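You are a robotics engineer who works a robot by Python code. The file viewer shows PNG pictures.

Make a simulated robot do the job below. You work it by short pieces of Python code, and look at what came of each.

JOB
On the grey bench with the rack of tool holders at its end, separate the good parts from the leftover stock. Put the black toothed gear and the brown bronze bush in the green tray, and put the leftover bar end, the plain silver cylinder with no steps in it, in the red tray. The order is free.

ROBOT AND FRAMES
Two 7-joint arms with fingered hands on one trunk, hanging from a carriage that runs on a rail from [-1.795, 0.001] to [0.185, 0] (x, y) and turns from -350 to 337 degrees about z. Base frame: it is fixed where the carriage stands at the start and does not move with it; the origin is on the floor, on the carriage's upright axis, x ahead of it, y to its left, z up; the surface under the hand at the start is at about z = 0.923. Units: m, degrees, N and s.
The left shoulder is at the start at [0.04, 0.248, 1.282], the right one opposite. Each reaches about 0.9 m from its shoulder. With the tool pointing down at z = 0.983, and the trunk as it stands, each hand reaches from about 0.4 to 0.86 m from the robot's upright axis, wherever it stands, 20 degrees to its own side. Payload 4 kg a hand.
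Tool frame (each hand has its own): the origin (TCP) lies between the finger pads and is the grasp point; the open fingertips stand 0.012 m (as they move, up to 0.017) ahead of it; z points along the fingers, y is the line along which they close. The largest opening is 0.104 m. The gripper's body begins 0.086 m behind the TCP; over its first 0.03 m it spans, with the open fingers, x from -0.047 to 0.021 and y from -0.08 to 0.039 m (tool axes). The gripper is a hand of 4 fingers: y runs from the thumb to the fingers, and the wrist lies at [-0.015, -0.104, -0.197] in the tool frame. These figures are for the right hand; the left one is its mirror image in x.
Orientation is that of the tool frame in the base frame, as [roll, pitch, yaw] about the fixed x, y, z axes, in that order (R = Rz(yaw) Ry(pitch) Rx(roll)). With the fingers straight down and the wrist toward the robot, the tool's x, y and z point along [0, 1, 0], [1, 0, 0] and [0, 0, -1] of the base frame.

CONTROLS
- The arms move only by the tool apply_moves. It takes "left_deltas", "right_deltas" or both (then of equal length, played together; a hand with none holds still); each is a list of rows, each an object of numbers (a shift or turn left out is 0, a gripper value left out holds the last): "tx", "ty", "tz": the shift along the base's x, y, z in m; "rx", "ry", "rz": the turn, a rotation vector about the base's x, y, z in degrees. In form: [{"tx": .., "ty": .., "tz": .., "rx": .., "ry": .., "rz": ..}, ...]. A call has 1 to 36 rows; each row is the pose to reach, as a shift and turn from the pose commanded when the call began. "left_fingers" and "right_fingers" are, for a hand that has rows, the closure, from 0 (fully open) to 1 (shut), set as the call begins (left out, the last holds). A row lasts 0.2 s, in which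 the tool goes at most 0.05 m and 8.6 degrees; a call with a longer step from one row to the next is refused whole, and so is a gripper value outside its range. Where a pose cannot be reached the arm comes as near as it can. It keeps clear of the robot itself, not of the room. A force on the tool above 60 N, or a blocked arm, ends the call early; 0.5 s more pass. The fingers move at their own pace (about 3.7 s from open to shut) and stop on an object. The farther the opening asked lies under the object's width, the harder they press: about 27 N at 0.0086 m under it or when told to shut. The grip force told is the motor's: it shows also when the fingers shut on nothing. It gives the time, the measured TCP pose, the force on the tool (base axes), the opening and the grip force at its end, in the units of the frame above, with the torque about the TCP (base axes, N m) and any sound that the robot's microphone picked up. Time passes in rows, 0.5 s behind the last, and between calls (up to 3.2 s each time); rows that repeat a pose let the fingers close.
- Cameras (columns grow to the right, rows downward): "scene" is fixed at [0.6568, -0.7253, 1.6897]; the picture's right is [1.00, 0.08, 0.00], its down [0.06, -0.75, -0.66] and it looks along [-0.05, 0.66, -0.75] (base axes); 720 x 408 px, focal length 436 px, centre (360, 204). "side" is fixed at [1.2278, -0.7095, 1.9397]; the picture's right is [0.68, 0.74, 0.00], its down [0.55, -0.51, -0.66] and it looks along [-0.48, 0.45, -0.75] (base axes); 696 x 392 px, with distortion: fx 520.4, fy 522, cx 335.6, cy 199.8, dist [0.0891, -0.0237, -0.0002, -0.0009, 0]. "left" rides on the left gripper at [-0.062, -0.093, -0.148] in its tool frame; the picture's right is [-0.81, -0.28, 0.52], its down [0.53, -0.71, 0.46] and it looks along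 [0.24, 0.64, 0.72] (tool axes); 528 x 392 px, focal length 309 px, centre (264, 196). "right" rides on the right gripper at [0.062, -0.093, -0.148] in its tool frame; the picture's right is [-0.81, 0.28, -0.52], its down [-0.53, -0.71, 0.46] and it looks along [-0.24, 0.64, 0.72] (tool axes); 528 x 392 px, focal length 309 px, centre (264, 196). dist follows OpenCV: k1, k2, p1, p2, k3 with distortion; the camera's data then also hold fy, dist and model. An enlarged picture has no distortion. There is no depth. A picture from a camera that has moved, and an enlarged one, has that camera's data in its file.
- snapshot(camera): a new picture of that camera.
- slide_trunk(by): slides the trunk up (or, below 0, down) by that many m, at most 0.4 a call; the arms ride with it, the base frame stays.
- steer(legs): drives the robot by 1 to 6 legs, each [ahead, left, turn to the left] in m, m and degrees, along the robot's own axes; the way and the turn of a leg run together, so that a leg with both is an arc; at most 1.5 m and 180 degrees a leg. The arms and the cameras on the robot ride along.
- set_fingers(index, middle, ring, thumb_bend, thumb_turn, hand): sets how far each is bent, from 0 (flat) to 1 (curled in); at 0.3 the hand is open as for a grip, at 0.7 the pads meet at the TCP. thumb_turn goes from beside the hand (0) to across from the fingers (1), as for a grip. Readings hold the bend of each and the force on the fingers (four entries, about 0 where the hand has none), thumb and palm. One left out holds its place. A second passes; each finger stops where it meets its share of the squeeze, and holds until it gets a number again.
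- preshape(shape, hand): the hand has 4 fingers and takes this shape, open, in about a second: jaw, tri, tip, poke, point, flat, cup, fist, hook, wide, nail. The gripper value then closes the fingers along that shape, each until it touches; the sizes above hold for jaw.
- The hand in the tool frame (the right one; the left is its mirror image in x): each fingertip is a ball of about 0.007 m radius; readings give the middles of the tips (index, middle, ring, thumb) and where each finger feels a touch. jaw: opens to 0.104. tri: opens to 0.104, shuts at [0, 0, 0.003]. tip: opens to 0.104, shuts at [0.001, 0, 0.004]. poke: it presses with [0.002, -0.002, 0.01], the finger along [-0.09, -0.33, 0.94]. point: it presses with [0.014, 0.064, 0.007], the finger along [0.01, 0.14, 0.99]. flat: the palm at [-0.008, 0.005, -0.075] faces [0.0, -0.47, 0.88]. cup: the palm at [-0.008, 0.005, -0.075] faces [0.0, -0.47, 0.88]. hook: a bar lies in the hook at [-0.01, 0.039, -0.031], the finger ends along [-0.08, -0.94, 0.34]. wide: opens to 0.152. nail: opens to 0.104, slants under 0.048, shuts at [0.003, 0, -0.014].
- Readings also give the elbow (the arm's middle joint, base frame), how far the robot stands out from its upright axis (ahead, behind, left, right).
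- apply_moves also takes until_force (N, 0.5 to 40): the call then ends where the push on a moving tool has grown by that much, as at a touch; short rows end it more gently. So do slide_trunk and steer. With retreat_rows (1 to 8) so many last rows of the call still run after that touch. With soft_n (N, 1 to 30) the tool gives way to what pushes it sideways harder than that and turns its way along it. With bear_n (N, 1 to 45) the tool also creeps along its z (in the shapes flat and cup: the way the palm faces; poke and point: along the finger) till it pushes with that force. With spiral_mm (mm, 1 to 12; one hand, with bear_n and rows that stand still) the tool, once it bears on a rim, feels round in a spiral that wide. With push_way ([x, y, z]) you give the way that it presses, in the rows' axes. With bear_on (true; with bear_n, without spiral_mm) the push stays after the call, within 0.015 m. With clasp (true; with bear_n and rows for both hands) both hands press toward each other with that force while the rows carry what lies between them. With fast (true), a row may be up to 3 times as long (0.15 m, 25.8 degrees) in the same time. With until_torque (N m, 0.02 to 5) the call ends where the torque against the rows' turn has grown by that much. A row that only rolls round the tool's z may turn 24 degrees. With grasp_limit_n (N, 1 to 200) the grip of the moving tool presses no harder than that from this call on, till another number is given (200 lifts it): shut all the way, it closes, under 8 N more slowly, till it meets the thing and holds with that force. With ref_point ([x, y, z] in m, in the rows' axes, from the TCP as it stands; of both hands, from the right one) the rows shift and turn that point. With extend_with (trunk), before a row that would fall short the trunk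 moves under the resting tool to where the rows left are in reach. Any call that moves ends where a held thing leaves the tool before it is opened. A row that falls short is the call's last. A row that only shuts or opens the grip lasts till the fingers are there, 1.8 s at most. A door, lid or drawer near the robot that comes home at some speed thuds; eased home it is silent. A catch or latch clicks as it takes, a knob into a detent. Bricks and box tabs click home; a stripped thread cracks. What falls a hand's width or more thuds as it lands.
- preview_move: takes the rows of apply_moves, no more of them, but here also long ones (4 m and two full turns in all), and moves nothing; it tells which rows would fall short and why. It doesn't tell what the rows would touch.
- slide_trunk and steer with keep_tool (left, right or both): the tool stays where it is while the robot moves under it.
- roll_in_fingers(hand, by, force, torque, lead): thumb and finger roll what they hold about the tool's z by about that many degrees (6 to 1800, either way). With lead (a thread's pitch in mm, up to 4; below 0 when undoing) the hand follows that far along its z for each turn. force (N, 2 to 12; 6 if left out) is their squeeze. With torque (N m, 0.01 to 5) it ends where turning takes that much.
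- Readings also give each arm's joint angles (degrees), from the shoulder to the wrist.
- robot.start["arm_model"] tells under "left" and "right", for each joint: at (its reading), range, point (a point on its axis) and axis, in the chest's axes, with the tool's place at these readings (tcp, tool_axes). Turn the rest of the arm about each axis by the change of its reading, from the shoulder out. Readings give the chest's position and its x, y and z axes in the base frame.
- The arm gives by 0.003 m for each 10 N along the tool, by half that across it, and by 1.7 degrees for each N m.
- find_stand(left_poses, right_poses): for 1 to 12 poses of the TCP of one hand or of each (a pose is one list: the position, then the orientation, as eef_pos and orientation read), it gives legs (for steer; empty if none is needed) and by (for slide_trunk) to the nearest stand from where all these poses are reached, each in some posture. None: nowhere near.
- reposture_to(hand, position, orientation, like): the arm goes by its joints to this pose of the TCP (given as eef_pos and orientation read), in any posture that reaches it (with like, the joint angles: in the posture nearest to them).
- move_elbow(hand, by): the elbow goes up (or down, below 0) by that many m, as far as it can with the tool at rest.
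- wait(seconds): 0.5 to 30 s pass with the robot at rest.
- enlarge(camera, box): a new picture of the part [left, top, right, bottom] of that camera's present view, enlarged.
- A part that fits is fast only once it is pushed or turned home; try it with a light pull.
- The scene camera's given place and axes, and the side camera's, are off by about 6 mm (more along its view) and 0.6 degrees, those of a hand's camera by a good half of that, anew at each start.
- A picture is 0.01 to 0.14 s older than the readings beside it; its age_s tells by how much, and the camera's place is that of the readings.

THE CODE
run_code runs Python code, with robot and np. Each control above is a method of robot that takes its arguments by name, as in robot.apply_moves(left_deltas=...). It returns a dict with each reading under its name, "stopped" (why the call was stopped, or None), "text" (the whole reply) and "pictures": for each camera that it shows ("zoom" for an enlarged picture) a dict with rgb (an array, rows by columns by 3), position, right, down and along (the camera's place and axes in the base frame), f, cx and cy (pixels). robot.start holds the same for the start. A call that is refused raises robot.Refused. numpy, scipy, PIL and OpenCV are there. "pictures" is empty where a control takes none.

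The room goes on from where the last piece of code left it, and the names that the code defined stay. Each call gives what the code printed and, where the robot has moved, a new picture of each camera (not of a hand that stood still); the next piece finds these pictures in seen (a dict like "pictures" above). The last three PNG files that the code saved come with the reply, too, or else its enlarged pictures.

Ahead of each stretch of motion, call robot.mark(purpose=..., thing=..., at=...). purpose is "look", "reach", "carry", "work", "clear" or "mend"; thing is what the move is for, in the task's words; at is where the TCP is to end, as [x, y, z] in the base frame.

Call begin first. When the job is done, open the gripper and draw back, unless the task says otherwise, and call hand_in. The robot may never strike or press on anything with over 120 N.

Request:
begin()

```text
The code runs in /workdir/runs/start0.
time_s: 0.0
left_eef_pos: [0.5445, 0.0397, 1.2236]
left_orientation: [-180.0, 0.0, 89.9]
left_ft_force: [0.6, 1.0, -0.3]
left_ft_torque: [-0.02, 0.01, -0.02]
left_grip_width: 0.1037
left_gripper_force: 0.1
left_shape: jaw
left_bend: [0.3, 0.3, 0.3, 0.3, 0.97]
left_finger forces: [0.1, 0.0, 0.1, 0.0, 0.0, 0.1]
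left_fingertips: [[-0.0058, 0.0582, 0.003], [0.011, 0.0591, 0.0043], [0.0282, 0.0604, 0.0009], [0.0, -0.0593, 0.002]]
left_joint angles: [69.9, 14.3, -45.1, 103.9, 36.0, -115.2, 53.3]
left_elbow: [0.3457, 0.3056, 1.193]
right_eef_pos: [0.4113, -0.3362, 1.1672]
right_orientation: [-180.0, 0.0, 90.0]
right_ft_force: [0.5, -0.7, -0.1]
right_ft_torque: [0.01, -0.02, 0.01]
right_grip_width: 0.1039
right_gripper_force: 0.0
right_shape: jaw
right_bend: [0.3, 0.3, 0.3, 0.3, 0.97]
right_finger forces: [0.0, 0.0, 0.0, 0.1, 0.0, 0.1]
right_fingertips: [[0.0061, 0.0589, 0.003], [-0.0108, 0.0591, 0.0045], [-0.0282, 0.0585, 0.0], [0.0001, -0.0585, 0.0019]]
right_joint angles: [22.7, 115.1, -13.7, 138.5, 85.5, -52.8, 50.1]
right_elbow: [0.0162, -0.5458, 1.4157]
trunk travel left (down, up): [-0.404, 0.359]
robot x, y, heading: [0.0026, -0.0004, 0.1]
stands out: [0.62, 0.094, 0.379, 0.628]
chest position: [0.0005, -0.0007, 1.2814]
chest axes: [[1.0, 0.0, 0.0], [0.0, 1.0, 0.0], [0.0, 0.0, 1.0]]
at 0 s; pictures: scene, right, left, side
```

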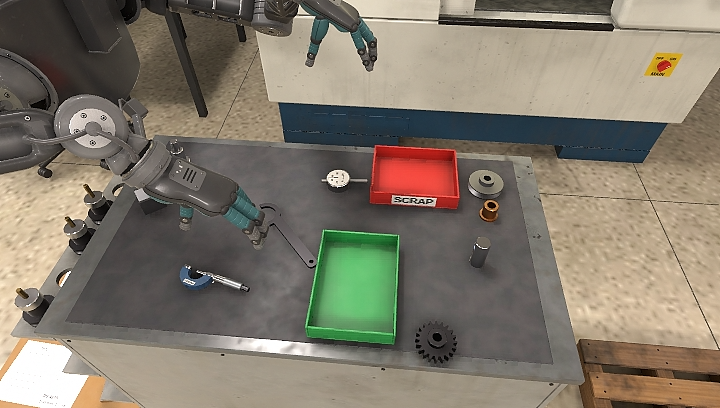

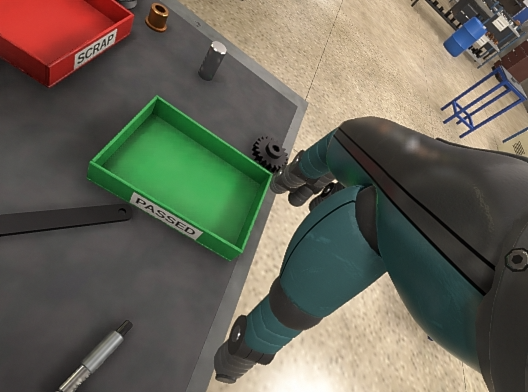

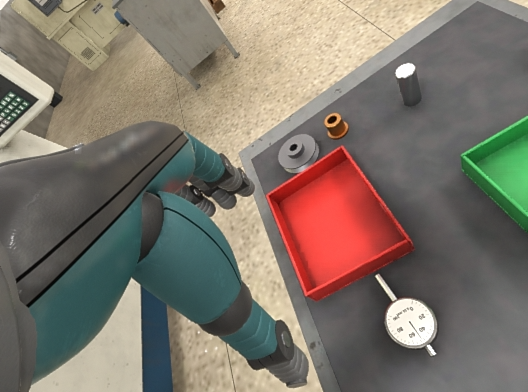

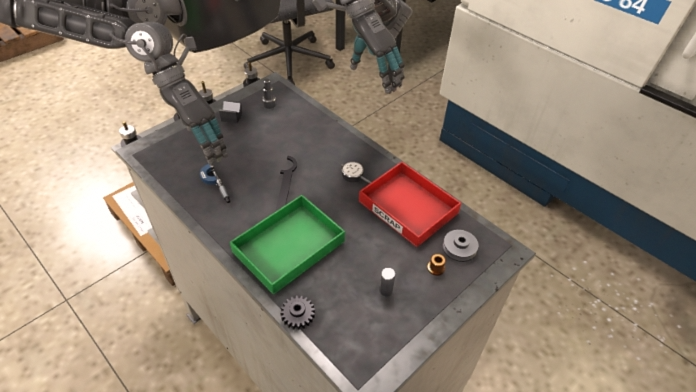

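```python
from PIL import Image
print(robot.start.keys())
for k,v in robot.start['pictures'].items():
    print(k,{a:b for a,b in v.items() if a!='rgb'})
print(robot.start['arm_model'])
Z={}
def zoom(cam,box,name):
    r=robot.enlarge(camera=cam,box=box)
    p=r['pictures']['zoom']; Z[name]=p
    Image.fromarray(p['rgb']).save(name+'.png')
    print(name,p['rgb'].shape,{a:b for a,b in p.items() if a!='rgb'})
    return p
zoom('scene',[440,155,540,285],'s1')
zoom('scene',[390,305,480,375],'s2')
zoom('side',[360,215,500,305],'d1')
```

```text
dict_keys(['stopped', 'text', 'time_s', 'left_eef_pos', 'left_orientation', 'left_ft_force', 'left_ft_torque', 'left_grip_width', 'left_gripper_force', 'left_shape', 'left_bend', 'left_finger forces', 'left_fingertips', 'left_joint angles', 'left_elbow', 'right_eef_pos', 'right_orientation', 'right_ft_force', 'right_ft_torque', 'right_grip_width', 'right_gripper_force', 'right_shape', 'right_bend', 'right_finger forces', 'right_fingertips', 'right_joint angles', 'right_elbow', 'trunk travel left (down, up)', 'robot x, y, heading', 'stands out', 'chest position', 'chest axes', 'pictures', 'arm_model'])
scene {'position': array([ 0.6568, -0.7253,  1.6897]), 'right': array([0.9967, 0.0818, 0.    ]), 'down': array([ 0.0613, -0.7468, -0.6622]), 'along': array([-0.0542,  0.66  , -0.7493]), 'f': 436.3, 'cx': 360.0, 'cy': 204.0, 'age_s': 0.037}
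right {'position': array([ 0.3195, -0.2728,  1.3158]), 'right': array([ 0.2768, -0.8105,  0.5163]), 'down': array([-0.713 , -0.5334, -0.4551]), 'along': array([ 0.6442, -0.2421, -0.7255]), 'f': 308.7, 'cx': 264.0, 'cy': 196.0, 'age_s': 0.033}
left {'position': array([ 0.4514, -0.0221,  1.3713]), 'right': array([-0.2762, -0.8099, -0.5175]), 'down': array([-0.7129,  0.5337, -0.4548]), 'along': array([ 0.6445,  0.2433, -0.7248]), 'f': 308.7, 'cx': 264.0, 'cy': 196.0, 'age_s': 0.033}
side {'position': array([ 1.2278, -0.7095,  1.9397]), 'right': array([0.6779, 0.7351, 0.    ]), 'down': array([ 0.5544, -0.5112, -0.6568]), 'along': array([-0.4828,  0.4452, -0.7541]), 'f': 520.4, 'cx': 335.6, 'cy': 199.8, 'fy': 522.0, 'dist': array([ 0.0891, -0.0237, -0.0002, -0.0009,  0.    ]), 'model': 'radial', 'age_s': 0.03}
{'left': {'at': [69.92, 14.28, -45.13, 103.9, 35.95, -115.17, 53.33], 'range': [[-66.0, 170.0], [-23.0, 147.0], [-147.0, 147.0], [2.0, 144.0], [-164.0, 164.0], [-115.0, 115.0], [-172.0, 172.0]], 'point': [[0.04, 0.1765, 0.0], [0.04, 0.2483, 0.0], [0.1286, 0.2723, -0.0324], [0.3478, 0.3072, -0.0894], [0.3978, 0.2278, -0.0201], [0.4399, 0.0543, 0.1388], [0.4729, 0.0543, 0.0949]], 'axis': [[0.0, -1.0, 0.0], [0.3433, 0.0, 0.9392], [-0.9102, -0.2467, 0.3327], [-0.0798, -0.6837, -0.7254], [-0.176, 0.726, -0.6648], [-0.6407, -0.5972, -0.4826], [-0.6016, -0.0001, 0.7988]], 'slides': [False, False, False, False, False, False, False], 'tcp': [0.5442, 0.0393, -0.0585], 'tool_axes': [[-0.0001, 1.0, 0.0], [1.0, 0.0001, -0.0003], [-0.0003, 0.0, -1.0]]}, 'right': {'at': [22.75, 115.12, -13.73, 138.5, 85.55, -52.78, 50.1], 'range': [[-66.0, 170.0], [-23.0, 147.0], [-147.0, 147.0], [2.0, 144.0], [-164.0, 164.0], [-115.0, 115.0], [-172.0, 172.0]], 'point': [[0.04, -0.1765, 0.0], [0.04, -0.2483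, 0.0], [0.024, -0.3364, 0.0381], [0.0169, -0.5452, 0.1325], [0.1229, -0.4972, 0.1248], [0.3073, -0.351, 0.0828], [0.3404, -0.351, 0.0389]], 'axis': [[0.0, -1.0, 0.0], [-0.9222, 0.0, -0.3866], [-0.1641, -0.9055, 0.3914], [-0.1212, 0.4123, 0.903], [0.7716, 0.6114, -0.1756], [0.6132, -0.6414, 0.4612], [0.6015, 0.0006, -0.7989]], 'slides': [False, False, False, False, False, False, False], 'tcp': [0.4117, -0.3359, -0.1145], 'tool_axes': [[-0.0005, 1.0, 0.0004], [1.0, 0.0005, -0.0004], [-0.0004, 0.0004, -1.0]]}}
s1 (408, 720, 3) {'position': array([ 0.6568, -0.7253,  1.6897]), 'right': array([0.9967, 0.0818, 0.    ]), 'down': array([ 0.0613, -0.7468, -0.6622]), 'along': array([-0.0542,  0.66  , -0.7493]), 'f': 1369.3, 'cx': -48.0, 'cy': 153.8, 'age_s': 0.037}
s2 (408, 720, 3) {'position': array([ 0.6568, -0.7253,  1.6897]), 'right': array([0.9967, 0.0818, 0.    ]), 'down': array([ 0.0613, -0.7468, -0.6622]), 'along': array([-0.0542,  0.66  , -0.7493]), 'f': 2543.0, 'cx': -77.1, 'cy': -588.7, 'age_s': 0.037}
d1 (390, 696, 3) {'position': array([ 1.2278, -0.7095,  1.9397]), 'right': array([0.6779, 0.7351, 0.    ]), 'down': array([ 0.5544, -0.5112, -0.6568]), 'along': array([-0.4828,  0.4452, -0.7541]), 'f': 2266.0, 'cx': -60.2, 'cy': -65.5, 'age_s': 0.03}
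at 0 s; pictures: s1.png, s2.png, d1.png
```

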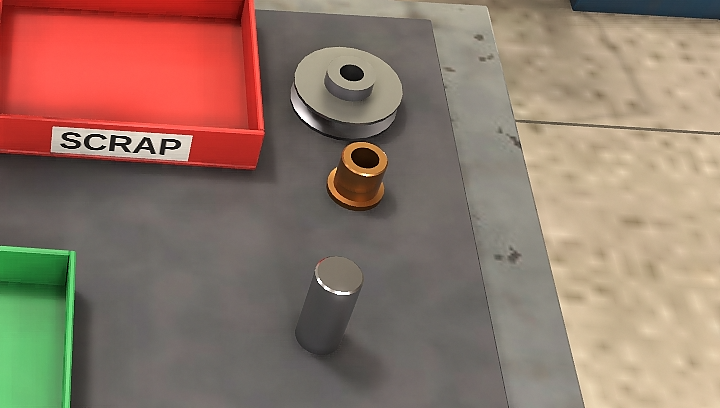

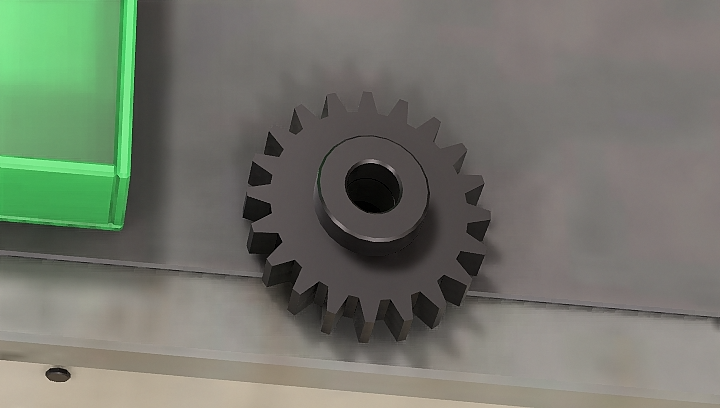

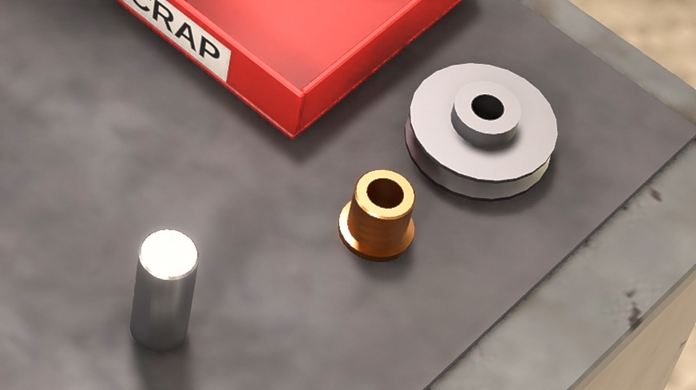

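```python
zoom('side',[260,285,340,340],'d2')
zoom('left',[270,50,440,180],'l1')
zoom('right',[130,0,310,190],'r1')
```

```text
d2 (390, 696, 3) {'position': array([ 1.2278, -0.7095,  1.9397]), 'right': array([0.6779, 0.7351, 0.    ]), 'down': array([ 0.5544, -0.5112, -0.6568]), 'along': array([-0.4828,  0.4452, -0.7541]), 'f': 3730.7, 'cx': 601.7, 'cy': -606.6, 'age_s': 0.03}
l1 (392, 528, 3) {'position': array([ 0.4514, -0.0221,  1.3713]), 'right': array([-0.2762, -0.8099, -0.5175]), 'down': array([-0.7129,  0.5337, -0.4548]), 'along': array([ 0.6445,  0.2433, -0.7248]), 'f': 930.9, 'cx': -10.4, 'cy': 440.2, 'age_s': 0.033}
r1 (392, 528, 3) {'position': array([ 0.3195, -0.2728,  1.3158]), 'right': array([ 0.2768, -0.8105,  0.5163]), 'down': array([-0.713 , -0.5334, -0.4551]), 'along': array([ 0.6442, -0.2421, -0.7255]), 'f': 636.9, 'cx': 354.8, 'cy': 404.4, 'age_s': 0.033}
at 0 s; pictures: d2.png, l1.png, r1.png
```

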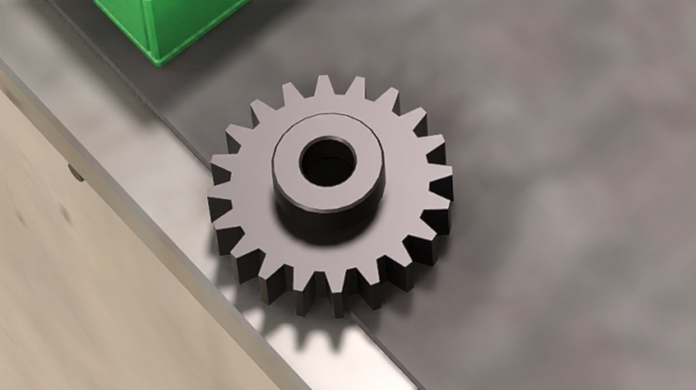

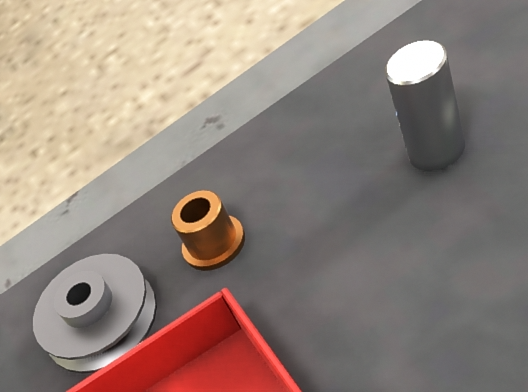

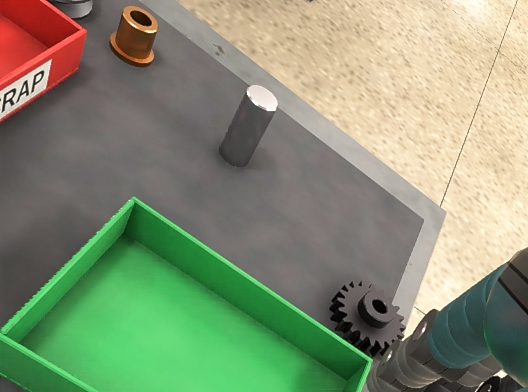

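```python
zoom('side',[170,55,330,145],'d3')
zoom('side',[215,150,475,305],'d4')
zoom('scene',[280,135,480,355],'s3')
```

```text
d3 (390, 696, 3) {'position': array([ 1.2278, -0.7095,  1.9397]), 'right': array([0.6779, 0.7351, 0.    ]), 'down': array([ 0.5544, -0.5112, -0.6568]), 'along': array([-0.4828,  0.4452, -0.7541]), 'f': 2270.1, 'cx': 717.3, 'cy': 625.3, 'age_s': 0.03}
d4 (390, 696, 3) {'position': array([ 1.2278, -0.7095,  1.9397]), 'right': array([0.6779, 0.7351, 0.    ]), 'down': array([ 0.5544, -0.5112, -0.6568]), 'along': array([-0.4828,  0.4452, -0.7541]), 'f': 1315.2, 'cx': 324.4, 'cy': 125.2, 'age_s': 0.03}
s3 (408, 720, 3) {'position': array([ 0.6568, -0.7253,  1.6897]), 'right': array([0.9967, 0.0818, 0.    ]), 'down': array([ 0.0613, -0.7468, -0.6622]), 'along': array([-0.0542,  0.66  , -0.7493]), 'f': 809.1, 'cx': 322.9, 'cy': 128.0, 'age_s': 0.037}
at 0 s; pictures: d3.png, d4.png, s3.png
```

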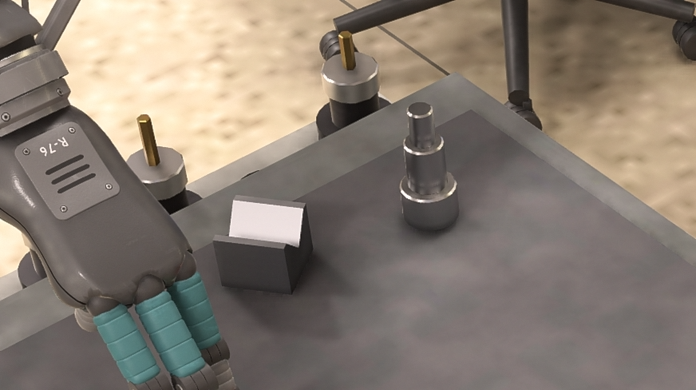

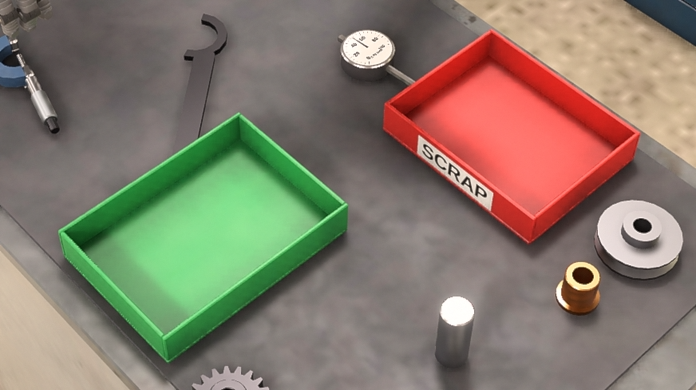

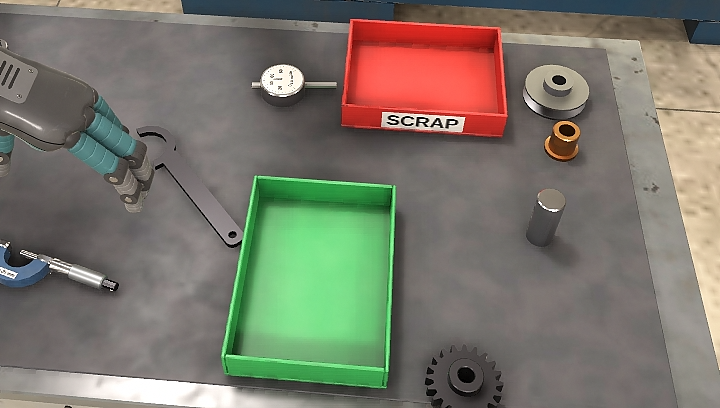

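```python
def ray(p,u,v):
    d=np.array(p['along'])+np.array(p['right'])*(u-p['cx'])/p['f']+np.array(p['down'])*(v-p['cy'])/p.get('fy',p['f'])
    return np.array(p['position']),d/np.linalg.norm(d)
def tri(obs):
    A=np.zeros((3,3));b=np.zeros(3);rs=[]
    for n,u,v in obs:
        o,d=ray(Z[n] if isinstance(n,str) else n,u,v);M=np.eye(3)-np.outer(d,d);A+=M;b+=M@o;rs.append((o,M))
    x=np.linalg.solve(A,b)
    return x.round(4),[round(float(np.linalg.norm(M@(x-o))),4) for o,M in rs]
def onz(n,u,v,z):
    o,d=ray(Z[n] if isinstance(n,str) else n,u,v);return (o+d*(z-o[2])/d[2]).round(4)
def proj(n,x):
    p=Z[n] if isinstance(n,str) else n
    d=np.array(x)-p['position'];z=d@p['along']
    return np.array([p['cx']+p['f']*(d@p['right'])/z,p['cy']+p.get('fy',p['f'])*(d@p['down'])/z])
print('bar top',tri([('s1',339,275),('d1',168,253),('l1',416,62),('r1',262,98)]))
print('bush top',tri([('s1',365,158),('d1',385,193),('l1',196,210),('r1',140,19)]))
print('pulley top',tri([('s1',352,73),('d1',487,107),('l1',79,293)]))
print('gear top',tri([('s2',374,186),('d2',328,161),('r1',379,306)]))
print('green corners top')
print(tri([('s3',255,177),('d4',239,114),('r1',1,334)]))
print(tri([('s3',395,186),('d4',347,204),('r1',134,198)]))
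print(tri([('s3',388,371),('d4',165,337),('r1',372,361)]))
print(tri([('s3',222,356),('d4',59,232)]))
print('red corners top')
print(tri([('s3',350,19),('d4',491,30)]))
print(tri([('s3',501,28),('d4',640,132)]))
print(tri([('s3',507,115),('d4',532,218),('l1',225,290),('r1',86,29)]))
print(tri([('s3',342,105),('d4',384,104)]))
print('red bottom corner',tri([('s1',256,169),('d1',293,138),('r1',78,71)]))
print('green bottom corner',tri([('s2',122,231),('d2',158,68)]))
print('mat corner',tri([('s1',431,19),('d1',696,137)]))
```

```text
bar top (array([ 0.8529, -0.1974,  0.988 ]), [0.0081, 0.0094, 0.0049, 0.0008])
bush top (array([ 0.8906, -0.0664,  0.9534]), [0.0094, 0.0106, 0.0052, 0.0008])
pulley top (array([0.8907, 0.021 , 0.9515]), [0.0098, 0.0118, 0.0058])
gear top (array([ 0.7633, -0.3842,  0.9498]), [0.0068, 0.0068, 0.0024])
green corners top
(array([ 0.5314, -0.1752,  0.9621]), [0.0085, 0.0084, 0.0024])
(array([ 0.6882, -0.1743,  0.9618]), [0.0087, 0.0079, 0.0032])
(array([ 0.6876, -0.3921,  0.9614]), [0.0068, 0.0058, 0.0024])
(array([ 0.5356, -0.3964,  0.9727]), [0.0072, 0.0072])
red corners top
(array([0.629 , 0.0798, 0.9829]), [0.0086, 0.0086])
(array([0.8242, 0.0779, 0.9857]), [0.0065, 0.0065])
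(array([ 0.8186, -0.0533,  0.9593]), [0.0103, 0.0121, 0.0067, 0.0013])
(array([ 0.6283, -0.0739,  0.9822]), [0.0079, 0.0079])
red bottom corner (array([ 0.8199, -0.0582,  0.9237]), [0.0099, 0.0082, 0.0041])
green bottom corner (array([ 0.6922, -0.398 ,  0.935 ]), [0.006, 0.006])
mat corner (array([0.9704, 0.089 , 0.9471]), [0.0092, 0.0092])
at 0 s; pictures: none, as the robot has not moved
```

```python
zoom('left',[250,130,430,310],'l2')
zoom('right',[75,85,295,270],'r2')
zoom('right',[0,0,180,100],'r3')
```

```text
l2 (392, 528, 3) {'position': array([ 0.4514, -0.0221,  1.3713]), 'right': array([-0.2762, -0.8099, -0.5175]), 'down': array([-0.7129,  0.5337, -0.4548]), 'along': array([ 0.6445,  0.2433, -0.7248]), 'f': 672.3, 'cx': 98.5, 'cy': 143.7, 'age_s': 0.033}
r2 (392, 528, 3) {'position': array([ 0.3195, -0.2728,  1.3158]), 'right': array([ 0.2768, -0.8105,  0.5163]), 'down': array([-0.713 , -0.5334, -0.4551]), 'along': array([ 0.6442, -0.2421, -0.7255]), 'f': 654.1, 'cx': 431.4, 'cy': 235.2, 'age_s': 0.033}
r3 (392, 528, 3) {'position': array([ 0.3195, -0.2728,  1.3158]), 'right': array([ 0.2768, -0.8105,  0.5163]), 'down': array([-0.713 , -0.5334, -0.4551]), 'along': array([ 0.6442, -0.2421, -0.7255]), 'f': 905.6, 'cx': 774.4, 'cy': 574.9, 'age_s': 0.033}
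at 0 s; pictures: l2.png, r2.png, r3.png
```

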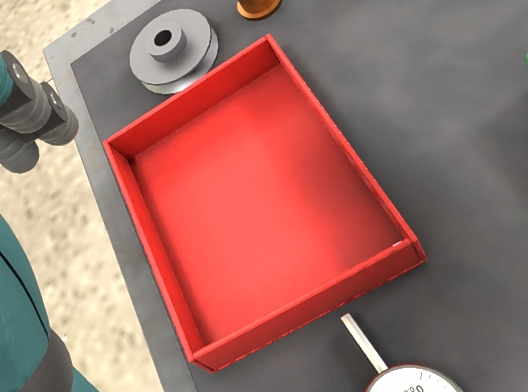

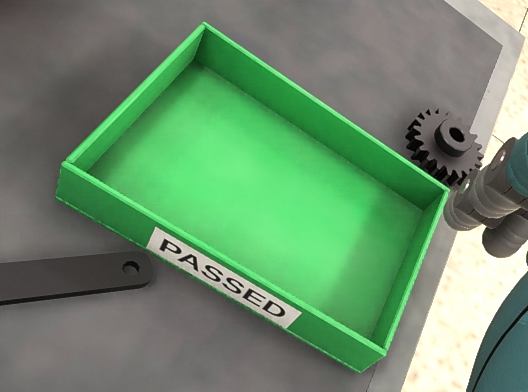

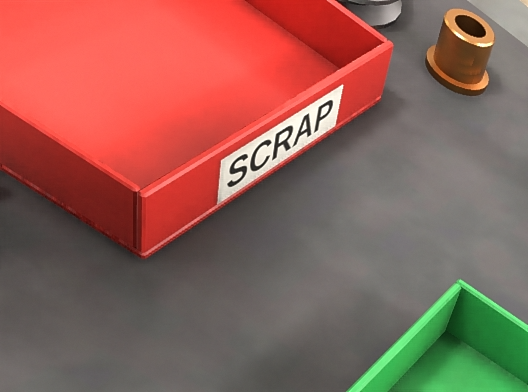

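```python
zoom('left',[368,100,528,360],'l3')
zoom('right',[235,120,305,185],'r4')
zoom('right',[0,180,160,392],'r5')
```

```text
l3 (392, 528, 3) {'position': array([ 0.4514, -0.0221,  1.3713]), 'right': array([-0.2762, -0.8099, -0.5175]), 'down': array([-0.7129,  0.5337, -0.4548]), 'along': array([ 0.6445,  0.2433, -0.7248]), 'f': 465.5, 'cx': 130.0, 'cy': 144.7, 'age_s': 0.033}
r4 (392, 528, 3) {'position': array([ 0.3195, -0.2728,  1.3158]), 'right': array([ 0.2768, -0.8105,  0.5163]), 'down': array([-0.713 , -0.5334, -0.4551]), 'along': array([ 0.6442, -0.2421, -0.7255]), 'f': 1861.8, 'cx': 227.8, 'cy': 458.3, 'age_s': 0.033}
r5 (392, 528, 3) {'position': array([ 0.3195, -0.2728,  1.3158]), 'right': array([ 0.2768, -0.8105,  0.5163]), 'down': array([-0.713 , -0.5334, -0.4551]), 'along': array([ 0.6442, -0.2421, -0.7255]), 'f': 570.8, 'cx': 488.2, 'cy': 29.6, 'age_s': 0.033}
at 0 s; pictures: l3.png, r4.png, r5.png
```

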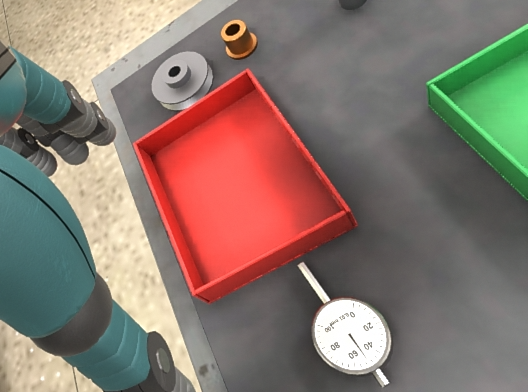

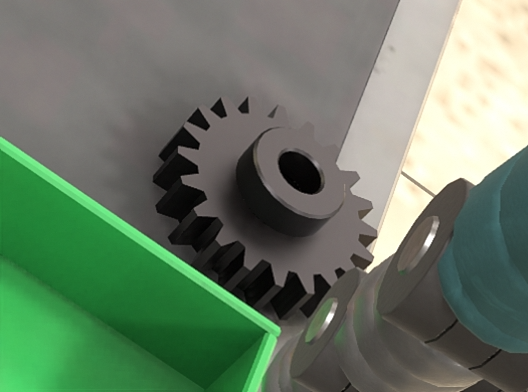

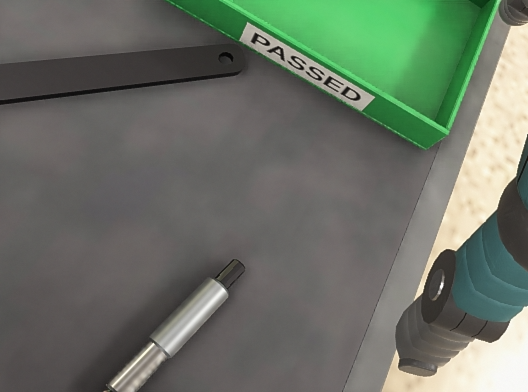

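```python
from scipy.optimize import least_squares
from scipy.spatial.transform import Rotation as Rot
Z['s0']=robot.start['pictures']['scene'];Z['l0']=robot.start['pictures']['left'];Z['r0']=robot.start['pictures']['right']
OBS={
'bar':[('s1',339,275),('d1',168,253),('l1',416,62),('r1',262,98)],
'bush':[('s1',365,158),('d1',385,193),('l1',196,210),('r3',470,26)],
'pul':[('s1',352,73),('d1',487,107),('l1',79,293)],
'gear':[('s2',374,186),('d2',328,161),('r4',301,172)],
'g1':[('s3',255,177),('d4',239,114),('r2',62,164)],
'g2':[('s1',75,251),('d4',347,204),('r2',204,22),('l3',427,84)],
'g3':[('s3',388,371),('d4',165,337),('r4',280,331)],
'g4':[('s3',222,356),('d4',59,232),('r2',386,354)],
'r1':[('s3',350,19),('d4',491,30),('l2',192,361)],
'r2':[('s3',501,28),('d4',640,132),('l2',104,143)],
'r3':[('s1',264,132),('d4',532,218),('l1',225,289),('r3',392,43)],
'r4':[('s3',342,105),('d4',384,104),('l2',417,239),('r3',141,193)],
'rb3':[('s1',256,169),('d1',293,138),('r3',382,101)],
'rb4':[('s3',342,127),('r3',142,259),('l2',427,260)],
'gb3':[('s2',122,231),('d2',158,68)],
'gb4':[('s3',225,375),('r2',361,373)],
'mat':[('s1',431,19),('d1',696,137),('l2',70,64)],
'hole':[('s3',232,235),('r2',131,267)],
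}
cams='sdlr'
def corr(p,c):
    R=Rot.from_rotvec(c[3:]).as_matrix()
    B=np.array([p['right'],p['down'],p['along']]).T   # offsets in camera's own frame
    B2=B@R
    q=dict(p);q['position']=np.array(p['position'])+B@c[:3];q['right'],q['down'],q['along']=B2.T
    return q
def fit(OBS,extra=None):
    names=list(OBS)
    X0=np.array([tri(OBS[n])[0] for n in names])
    def res(v):
        C=v[:24].reshape(4,6);X=dict(zip(names,v[24:].reshape(-1,3)));r=[]
        for n in names:
            for im,u,w in OBS[n]:
                p=corr(Z[im],C[cams.index(im[0])])
                s=max(1.0,p['f']/1200)
                r+=list((proj(p,X[n])-[u,w])/s)
        for i in range(4):
            k=1 if i<2 else .55
            r+=list(C[i,:3]/(k*np.array([.004,.004,.007])))+list(C[i,3:]/(k*np.radians(.4)))
        for n in ['rb3','rb4','gb3','gb4','mat']: r.append((X[n][2]-.923)/.002)
        for g in 'gr':
            zs=np.array([X[g+str(i)][2] for i in range(1,5)]);r+=list((zs-zs.mean())/.0007)
        return np.array(r)
    s=least_squares(res,np.r_[np.zeros(24),X0.ravel()],x_scale=0.01,loss='soft_l1')
    C=s.x[:24].reshape(4,6);X=dict(zip(names,s.x[24:].reshape(-1,3)))
    print('cost',s.cost,len(s.fun))
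    return C,X
C,X=fit(OBS)
print((C[:,:3]*1000).round(1),np.degrees(C[:,3:]).round(2))
def cc(n): return corr(Z[n],C[cams.index(n[0])])
for n in X: print(n,X[n].round(4),[ (proj(cc(im),X[n])-[u,w]).round(1).tolist() for im,u,w in OBS[n]])
```

```text
cost 18.4821178074728 149
[[-1.4  0.4  6.4]
 [ 0.8  0.4 -4.7]
 [ 0.5 -2.4 -1.5]
 [-2.   0.  -1.5]] [[-0.19 -0.44 -0.21]
 [ 0.52  0.31 -0.13]
 [ 0.06  0.14  0.02]
 [ 0.19 -0.2   0.09]]
bar [ 0.8481 -0.1947  0.9916] [[0.1, -0.5], [-0.4, 0.3], [-0.0, 0.3], [0.7, 0.2]]
bush [ 0.8856 -0.0644  0.9577] [[0.3, -0.6], [-1.1, -0.3], [-0.5, 0.4], [0.6, 0.4]]
pul [0.8861 0.0225 0.9552] [[0.5, -0.6], [-0.8, 0.4], [0.1, 0.2]]
gear [ 0.7591 -0.3789  0.9501] [[-0.0, 0.1], [0.7, -0.4], [0.1, 0.1]]
g1 [ 0.5259 -0.1685  0.9614] [[0.0, -0.6], [-0.2, -0.4], [0.3, 0.0]]
g2 [ 0.6842 -0.1679  0.9617] [[-0.5, 0.2], [0.6, 0.5], [-0.7, -0.2], [0.4, -0.9]]
g3 [ 0.6836 -0.3873  0.9618] [[-0.5, -0.1], [-0.6, 1.2], [-0.3, -0.5]]
g4 [ 0.5263 -0.3873  0.9618] [[0.2, 1.0], [0.3, -0.5], [-0.2, 0.0]]
r1 [0.6156 0.1068 0.9623] [[0.6, 0.4], [-0.7, -0.5], [-0.2, -0.0]]
r2 [0.8151 0.1078 0.9622] [[-0.9, -0.5], [-0.4, 0.8], [-0.5, -0.4]]
r3 [ 0.8145 -0.0511  0.9625] [[-0.8, 0.5], [1.4, 0.3], [0.2, -0.3], [-0.3, -0.1]]
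r4 [ 0.6157 -0.0509  0.9624] [[-0.0, -0.2], [0.9, -0.9], [-0.1, -0.1], [0.1, 0.5]]
rb3 [ 0.8156 -0.0524  0.9235] [[0.0, 0.7], [-1.9, 2.1], [-0.4, -0.9]]
rb4 [ 0.6165 -0.051   0.9218] [[0.2, -0.0], [0.1, -0.3], [0.3, 0.3]]
gb3 [ 0.6846 -0.388   0.9231] [[-0.0, 0.3], [0.4, -0.4]]
gb4 [ 0.5259 -0.3881  0.9239] [[0.4, -0.0], [-0.1, 0.3]]
mat [0.9655 0.1219 0.9225] [[-0.2, 0.7], [3.0, -6.6], [0.7, -0.3]]
hole [ 0.5072 -0.2281  0.9306] [[0.4, -0.5], [0.1, 0.3]]
at 0 s; pictures: none, as the robot has not moved
```

```python
import cv2
def circ(img,p,c,r,z,col=(255,255,0),k=1):
    pts=np.array([proj(p,[c[0]+r*np.cos(a),c[1]+r*np.sin(a),z]) for a in np.linspace(0,2*np.pi,48)])*k
    for q in pts: cv2.circle(img,(int(round(q[0])),int(round(q[1]))),1,col,-1)
def rad(n,c,pts,z): return [round(float(np.linalg.norm(onz(cc(n),u,v,z)[:2]-c[:2])),4) for u,v in pts]
print('bar',rad('d1',X['bar'],[(139,253),(198,255)],X['bar'][2]),rad('s1',X['bar'],[(314,274),(363,277)],X['bar'][2]))
print('bush',rad('d1',X['bush'],[(355,193),(415,196)],X['bush'][2]),rad('d1',X['bush'],[(339,222),(415,225)],.927))
print('hub',rad('d2',X['gear'],[(273,162),(385,163)],X['gear'][2]),rad('d2',X['gear'],[(207,190),(453,170),(325,75),(337,292)],.937))
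print('pul',rad('d1',X['pul'],[(410,122),(557,124)],.944))
ims=[]
for n in ['s1','d1','d2','s2']:
    p=cc(n);im=p['rgb'].copy()
    for z in (.923,X['bar'][2]): circ(im,p,X['bar'],.015,z)
    circ(im,p,X['bush'],.0155,X['bush'][2]);circ(im,p,X['bush'],.0205,.923)
    circ(im,p,X['gear'],.0165,X['gear'][2]);circ(im,p,X['gear'],.0375,.937);circ(im,p,X['gear'],.0375,.923,(0,255,255))
    circ(im,p,X['pul'],.041,.944)
    ims.append(im[:390,:696])
Image.fromarray(np.vstack([np.hstack(ims[:2]),np.hstack(ims[2:])])).save('ov.png')
```

```text
bar [0.0143, 0.0152] [0.0156, 0.0146]
bush [0.0154, 0.0162] [0.0194, 0.0215]
hub [0.0167, 0.017] [0.0375, 0.0372, 0.0377, 0.0368]
pul [0.0403, 0.0407]
at 0 s; pictures: ov.png
```

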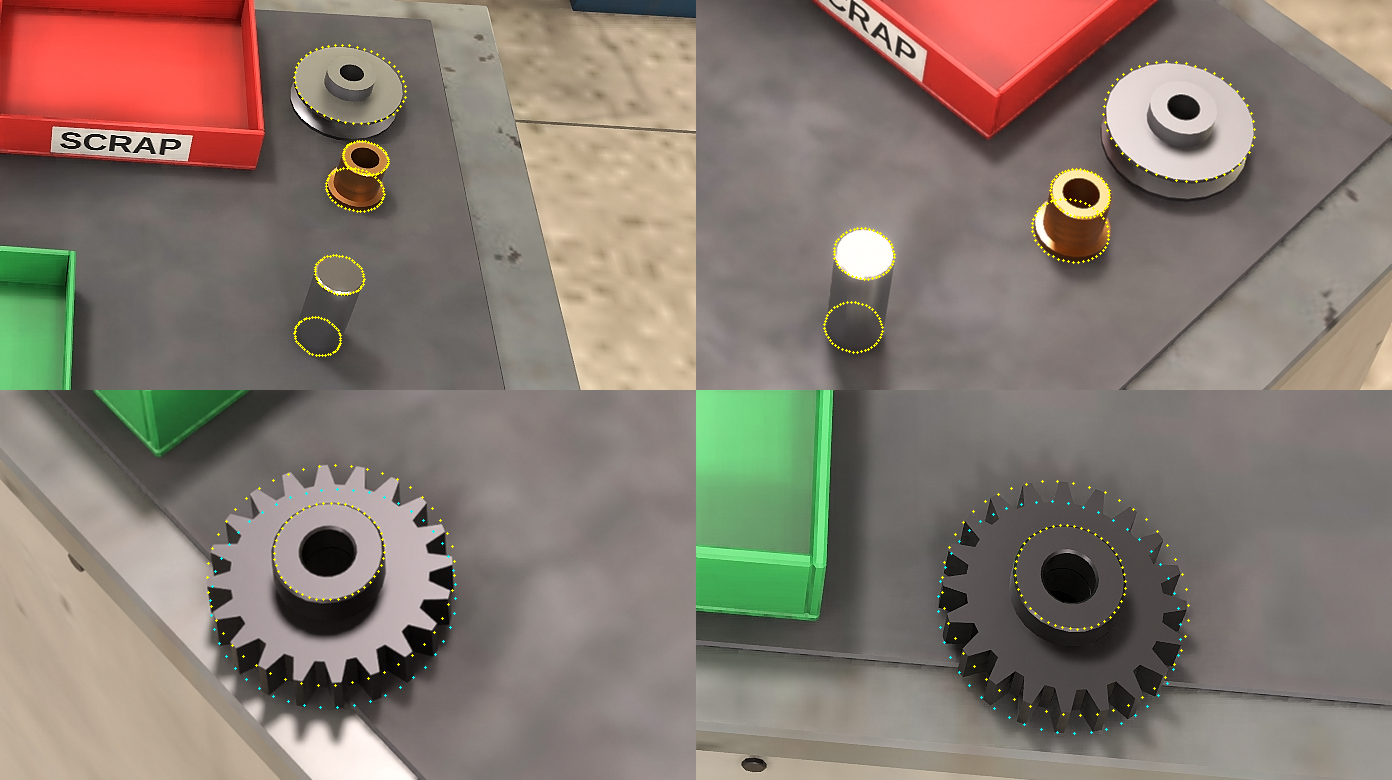

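```python
BAR=X['bar'];BUSH=X['bush'];GEAR=X['gear']
for yl in (70,55):
    L=[[BAR[0],BAR[1],.98,180,0,yl],[BAR[0],BAR[1],1.05,180,0,yl],[.72,.025,.985,180,0,yl],[BUSH[0],BUSH[1],.95,180,0,yl],[BUSH[0],BUSH[1],1.03,180,0,yl],[.61,-.225,.955,180,0,yl]]
    Rr=[[GEAR[0],GEAR[1],.955,180,0,80],[.605,-.32,.96,180,0,80]]
    r=robot.find_stand(left_poses=L,right_poses=Rr);print(r['text'])
zoom('scene',[0,0,260,230],'s4')
zoom('side',[100,0,420,150],'d5')
```

```text
legs: [[0.1814, -0.0001, 0.0], [0.0, 0.0, -30.0]]
by: 0.0
legs: [[0.1814, -0.0001, 0.0], [0.0, 0.0, -30.0]]
by: 0.0
s4 (408, 720, 3) {'position': array([ 0.6568, -0.7253,  1.6897]), 'right': array([0.9967, 0.0818, 0.    ]), 'down': array([ 0.0613, -0.7468, -0.6622]), 'along': array([-0.0542,  0.66  , -0.7493]), 'f': 774.0, 'cx': 638.6, 'cy': 361.9, 'age_s': 0.037}
d5 (390, 696, 3) {'position': array([ 1.2278, -0.7095,  1.9397]), 'right': array([0.6779, 0.7351, 0.    ]), 'down': array([ 0.5544, -0.5112, -0.6568]), 'along': array([-0.4828,  0.4452, -0.7541]), 'f': 1148.0, 'cx': 510.2, 'cy': 434.4, 'age_s': 0.03}
at 0 s; pictures: scene, side, s4.png, d5.png
```

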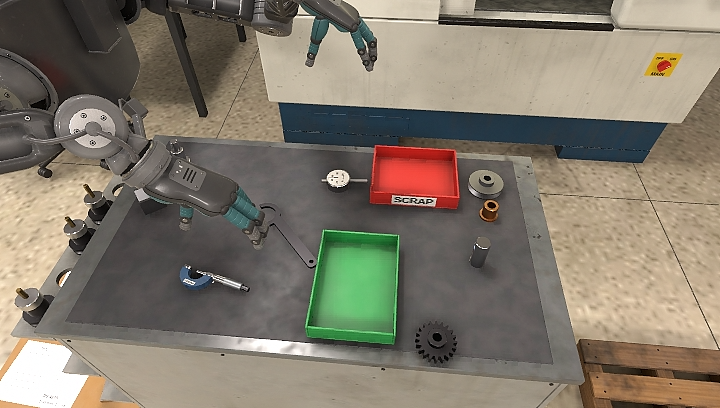

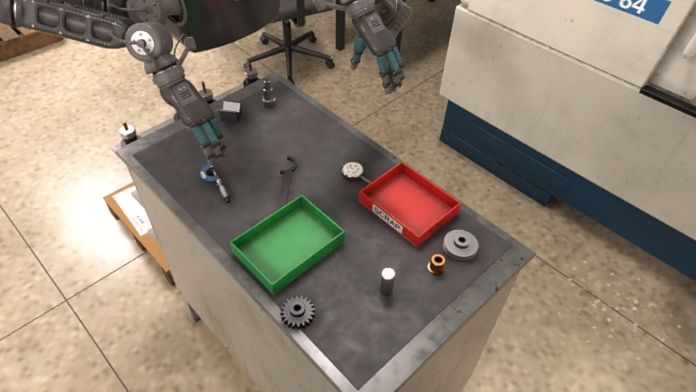

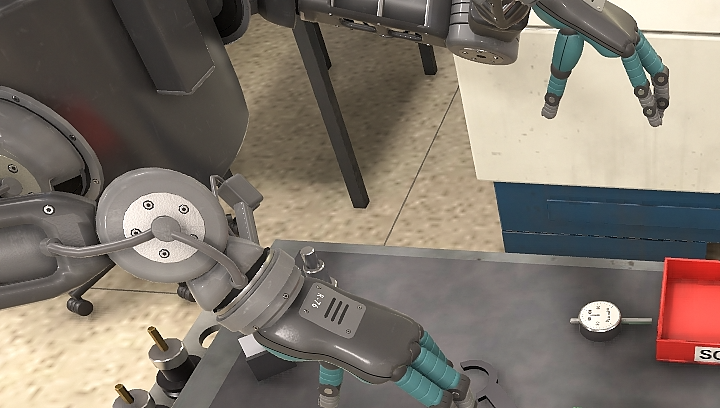

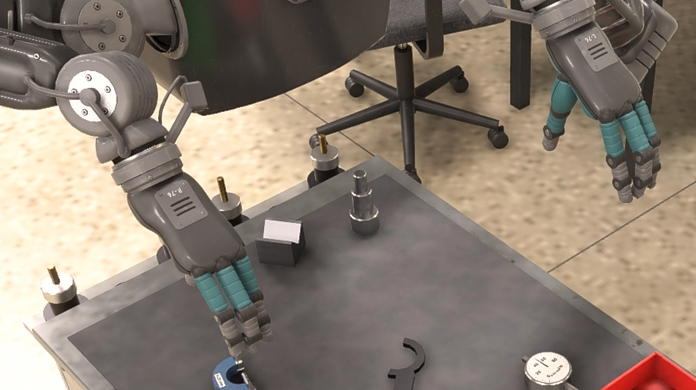

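```python
print('shaft top',tri([(cc('s4'),309,251),(cc('d5'),360,174)]))
for u,v in [(200,114),(290,92),(380,40)]:
    o,d=ray(cc('d5'),u,v)
    print([(o+d*(x-o[0])/d[0]).round(3) for x in (-.09,0,.1)])
AM=robot.start['arm_model']
def fk(h,q):
    m=AM[h];R=np.eye(3);t=np.zeros(3);pts=[]
    for i in range(7):
        p=np.array(m['point'][i]);a=np.array(m['axis'][i]);a=a/np.linalg.norm(a)
        pts.append(R@p+t)
        Ri=Rot.from_rotvec(a*np.radians(q[i]-m['at'][i])).as_matrix()
        t=R@(p-Ri@p)+t;R=R@Ri
    return R@np.array(m['tcp'])+t,R@np.array(m['tool_axes']).T,pts
def Rof(o): return Rot.from_euler('xyz',o,degrees=True).as_matrix()
def ik(h,pos,ori,ch,head,q0):
    Rc=Rof([0,0,head]);p=Rc.T@(np.array(pos)-ch);Rt=Rc.T@Rof(ori);rg=np.array(AM[h]['range'])
    q0=np.clip(q0,rg[:,0]+.1,rg[:,1]-.1)
    def f(q):
        a,b,_=fk(h,q);return np.r_[(a-p)*1000,np.degrees(Rot.from_matrix(b@Rt.T).as_rotvec())*3,(q-q0)*.02]
    s=least_squares(f,q0,bounds=(rg[:,0],rg[:,1]))
    el=Rc@fk(h,s.x)[2][3]+ch
    return s.x,np.linalg.norm(s.fun[:6]),el
for head in (-10,-20,-30):
  for yl in (70,55):
    print('head',head,'yaw',yl);ch=np.array([.18,0,1.2814])
    q=np.array(AM['left']['at'])
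    for P in [[BAR[0],BAR[1],1.05,180,0,yl],[BAR[0],BAR[1],.975,180,0,yl],[.72,.025,.985,180,0,yl],[BUSH[0],BUSH[1],.95,180,0,yl],[BUSH[0],BUSH[1],1.03,180,0,yl],[.61,-.225,.955,180,0,yl-15]]:
        q,e,el=ik('left',P[:3],P[3:],ch,head,q);print('  L',q.round(0),round(e,1),el.round(2))
  q=np.array(AM['right']['at'])
  for P in [[GEAR[0],GEAR[1],.955,180,0,80],[.605,-.32,.96,180,0,80]]:
        q,e,el=ik('right',P[:3],P[3:],ch,head,q);print('  R',q.round(0),round(e,1),el.round(2))
```

```text
shaft top (array([0.1487, 0.0209, 1.0149]), [0.0006, 0.0006])
[array([-0.09 , -0.074,  1.036]), array([ 0.   , -0.117,  1.097]), array([ 0.1  , -0.165,  1.166])]
[array([-0.09 ,  0.075,  1.008]), array([0.   , 0.022, 1.072]), array([ 0.1  , -0.038,  1.143])]
[array([-0.09 ,  0.246,  1.027]), array([0.   , 0.181, 1.089]), array([0.1  , 0.109, 1.159])]
head -10 yaw 70
  L [ 68.  -4. -56.  57.  28. -75.  39.] 0.0 [0.56 0.14 1.18]
  L [ 63.  -4. -59.  53.  26. -67.  40.] 0.0 [0.54 0.14 1.15]
  L [ 42.  39. -52. 116.  31. -82.  48.] 0.0 [0.49 0.39 1.1 ]
  L [ 58.  13. -56.  65.  31. -65.  33.] 0.0 [0.55 0.24 1.12]
  L [ 63.  14. -53.  70.  35. -74.  32.] 0.0 [0.56 0.24 1.15]
  L [ 48.   4. -71.  98.  19. -84.  52.] 0.0 [0.51 0.19 1.07]
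head -10 yaw 55
  L [ 67.  -2. -53.  57.  36. -71.  21.] 0.0 [0.56 0.15 1.17]
  L [ 62.  -3. -55.  53.  34. -63.  21.] 0.0 [0.54 0.15 1.15]
  L [ 40.  40. -48. 115.  39. -75.  30.] 0.0 [0.48 0.39 1.09]
  L [ 57.  14. -52.  63.  41. -61.  12.] 0.0 [0.55 0.24 1.12]
  L [ 62.  15. -50.  68.  43. -70.  13.] 0.0 [0.56 0.25 1.15]
  L [ 46.   6. -67.  98.  26. -77.  34.] 0.0 [0.5  0.2  1.06]
  R [ 47.  46. -51.  93.  40. -66.  39.] 0.0 [ 0.32 -0.5   1.13]
  R [ 33.  64. -51. 128.  33. -72.  60.] 0.0 [ 0.23 -0.55  1.16]
head -20 yaw 70
  L [ 63.  11. -53.  72.  28. -82.  44.] 0.0 [0.6  0.16 1.15]
  L [ 58.  11. -55.  69.  24. -74.  45.] 0.0 [0.58 0.16 1.13]
  L [ 37.  54. -48. 125.  33. -80.  56.] 0.0 [0.52 0.41 1.13]
  L [ 53.  29. -53.  79.  32. -68.  40.] 0.0 [0.58 0.27 1.12]
  L [ 58.  30. -51.  83.  36. -77.  39.] 0.0 [0.59 0.27 1.14]
  L [ 47.  15. -68. 106.  19. -87.  58.] 0.0 [0.55 0.19 1.07]
head -20 yaw 55
  L [ 62.  13. -50.  73.  35. -76.  27.] 0.0 [0.6  0.17 1.15]
  L [ 57.  13. -52.  70.  32. -68.  28.] 0.0 [0.58 0.17 1.12]
  L [ 34.  57. -44. 123.  42. -71.  39.] 0.0 [0.51 0.42 1.13]
  L [ 52.  31. -50.  78.  42. -63.  20.] 0.0 [0.58 0.27 1.12]
  L [ 57.  32. -48.  82.  46. -72.  21.] 0.0 [0.59 0.27 1.14]
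  L [ 45.  18. -64. 107.  25. -79.  41.] 0.0 [0.55 0.21 1.07]
  R [ 55.  32. -58.  82.  40. -65.  33.] 0.0 [ 0.31 -0.47  1.13]
  R [ 42.  49. -57. 120.  33. -74.  51.] 0.0 [ 0.21 -0.52  1.12]
head -30 yaw 70
  L [ 57.  26. -47.  85.  28. -87.  48.] 0.0 [0.63 0.17 1.14]
  L [ 52.  26. -50.  83.  24. -79.  50.] 0.0 [0.61 0.17 1.11]
  L [ 33.  74. -49. 133.  36. -74.  69.] 0.0 [0.56 0.42 1.2 ]
  L [ 49.  47. -54.  91.  37. -68.  49.] 0.0 [0.62 0.29 1.14]
  L [ 55.  49. -51.  95.  42. -76.  47.] 0.0 [0.63 0.29 1.16]
  L [ 47.  27. -68. 114.  21. -89.  66.] 0.0 [0.6  0.19 1.09]
head -30 yaw 55
  L [ 56.  28. -45.  86.  36. -80.  32.] 0.0 [0.63 0.18 1.13]
  L [ 50.  28. -47.  83.  32. -72.  33.] 0.0 [0.61 0.19 1.11]
  L [ 33.  79. -49. 132.  44. -60.  54.] 0.0 [0.55 0.44 1.22]
  L [ 50.  50. -54.  90.  47. -59.  31.] 0.0 [0.62 0.3  1.15]
  L [ 56.  51. -52.  93.  52. -68.  30.] 0.0 [0.63 0.3  1.17]
  L [ 47.  31. -66. 115.  27. -79.  52.] 0.0 [0.6  0.21 1.09]
  R [ 61.  16. -63.  68.  41. -61.  27.] 0.0 [ 0.31 -0.43  1.14]
  R [ 49.  36. -63. 111.  33. -74.  45.] 0.0 [ 0.2  -0.49  1.11]
at 0 s; pictures: none, as the robot has not moved
```

```python
robot.mark(purpose="reach",thing="leftover bar end",at=[float(BAR[0]),float(BAR[1]),0.98])
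r=robot.steer(legs=[[0.178,0,0],[0,0,-20]]);print(r['text'])
r=robot.preshape(shape='tri',hand='left');print(r['left_fingertips'],r['left_bend'],r['left_grip_width'])
last=r
```

```text
time_s: 2.7
left_eef_pos: [0.7038, -0.1471, 1.2237]
left_orientation: [-179.9, 0.0, 70.2]
left_ft_force: [-0.4, 0.0, -0.4]
left_ft_torque: [0.01, 0.02, -0.01]
left_grip_width: 0.1037
left_gripper_force: 0.0
left_shape: jaw
left_bend: [0.3, 0.3, 0.3, 0.3, 0.97]
left_finger forces: [0.1, 0.0, 0.1, 0.1, 0.0, 0.0]
left_fingertips: [[-0.0058, 0.0582, 0.003], [0.011, 0.0591, 0.0043], [0.0282, 0.0604, 0.0009], [0.0, -0.0593, 0.002]]
left_joint angles: [69.9, 14.3, -45.1, 103.9, 35.9, -115.2, 53.3]
left_elbow: [0.6082, 0.1734, 1.1925]
right_eef_pos: [0.4506, -0.455, 1.1674]
right_orientation: [180.0, 0.0, 70.2]
right_ft_force: [-0.1, 0.2, -0.7]
right_ft_torque: [0.0, 0.0, 0.01]
right_grip_width: 0.1039
right_gripper_force: 0.0
right_shape: jaw
right_bend: [0.3, 0.3, 0.3, 0.3, 0.97]
right_finger forces: [0.0, 0.1, 0.1, 0.1, 0.0, 0.1]
right_fingertips: [[0.0061, 0.0589, 0.003], [-0.0108, 0.0591, 0.0045], [-0.0282, 0.0585, 0.0], [0.0001, -0.0585, 0.0019]]
right_joint angles: [22.8, 115.1, -13.8, 138.5, 85.5, -52.8, 50.1]
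right_elbow: [0.0106, -0.5175, 1.4146]
trunk travel left (down, up): [-0.404, 0.359]
robot x, y, heading: [0.1806, -0.0009, -20.0]
stands out: [0.62, 0.094, 0.379, 0.627]
chest position: [0.1779, -0.0012, 1.2819]
chest axes: [[0.9407, -0.3392, 0.0], [0.3392, 0.9407, 0.0001], [0.0, -0.0001, 1.0]]
[[-0.0078, 0.0588, 0.0034], [0.0101, 0.0588, 0.0035], [0.0251, -0.0062, -0.0499], [0.0, -0.0593, 0.002]] [0.31, 0.3, 0.92, 0.3, 0.97] 0.1022
at 4 s; pictures: scene, right, left, side
```

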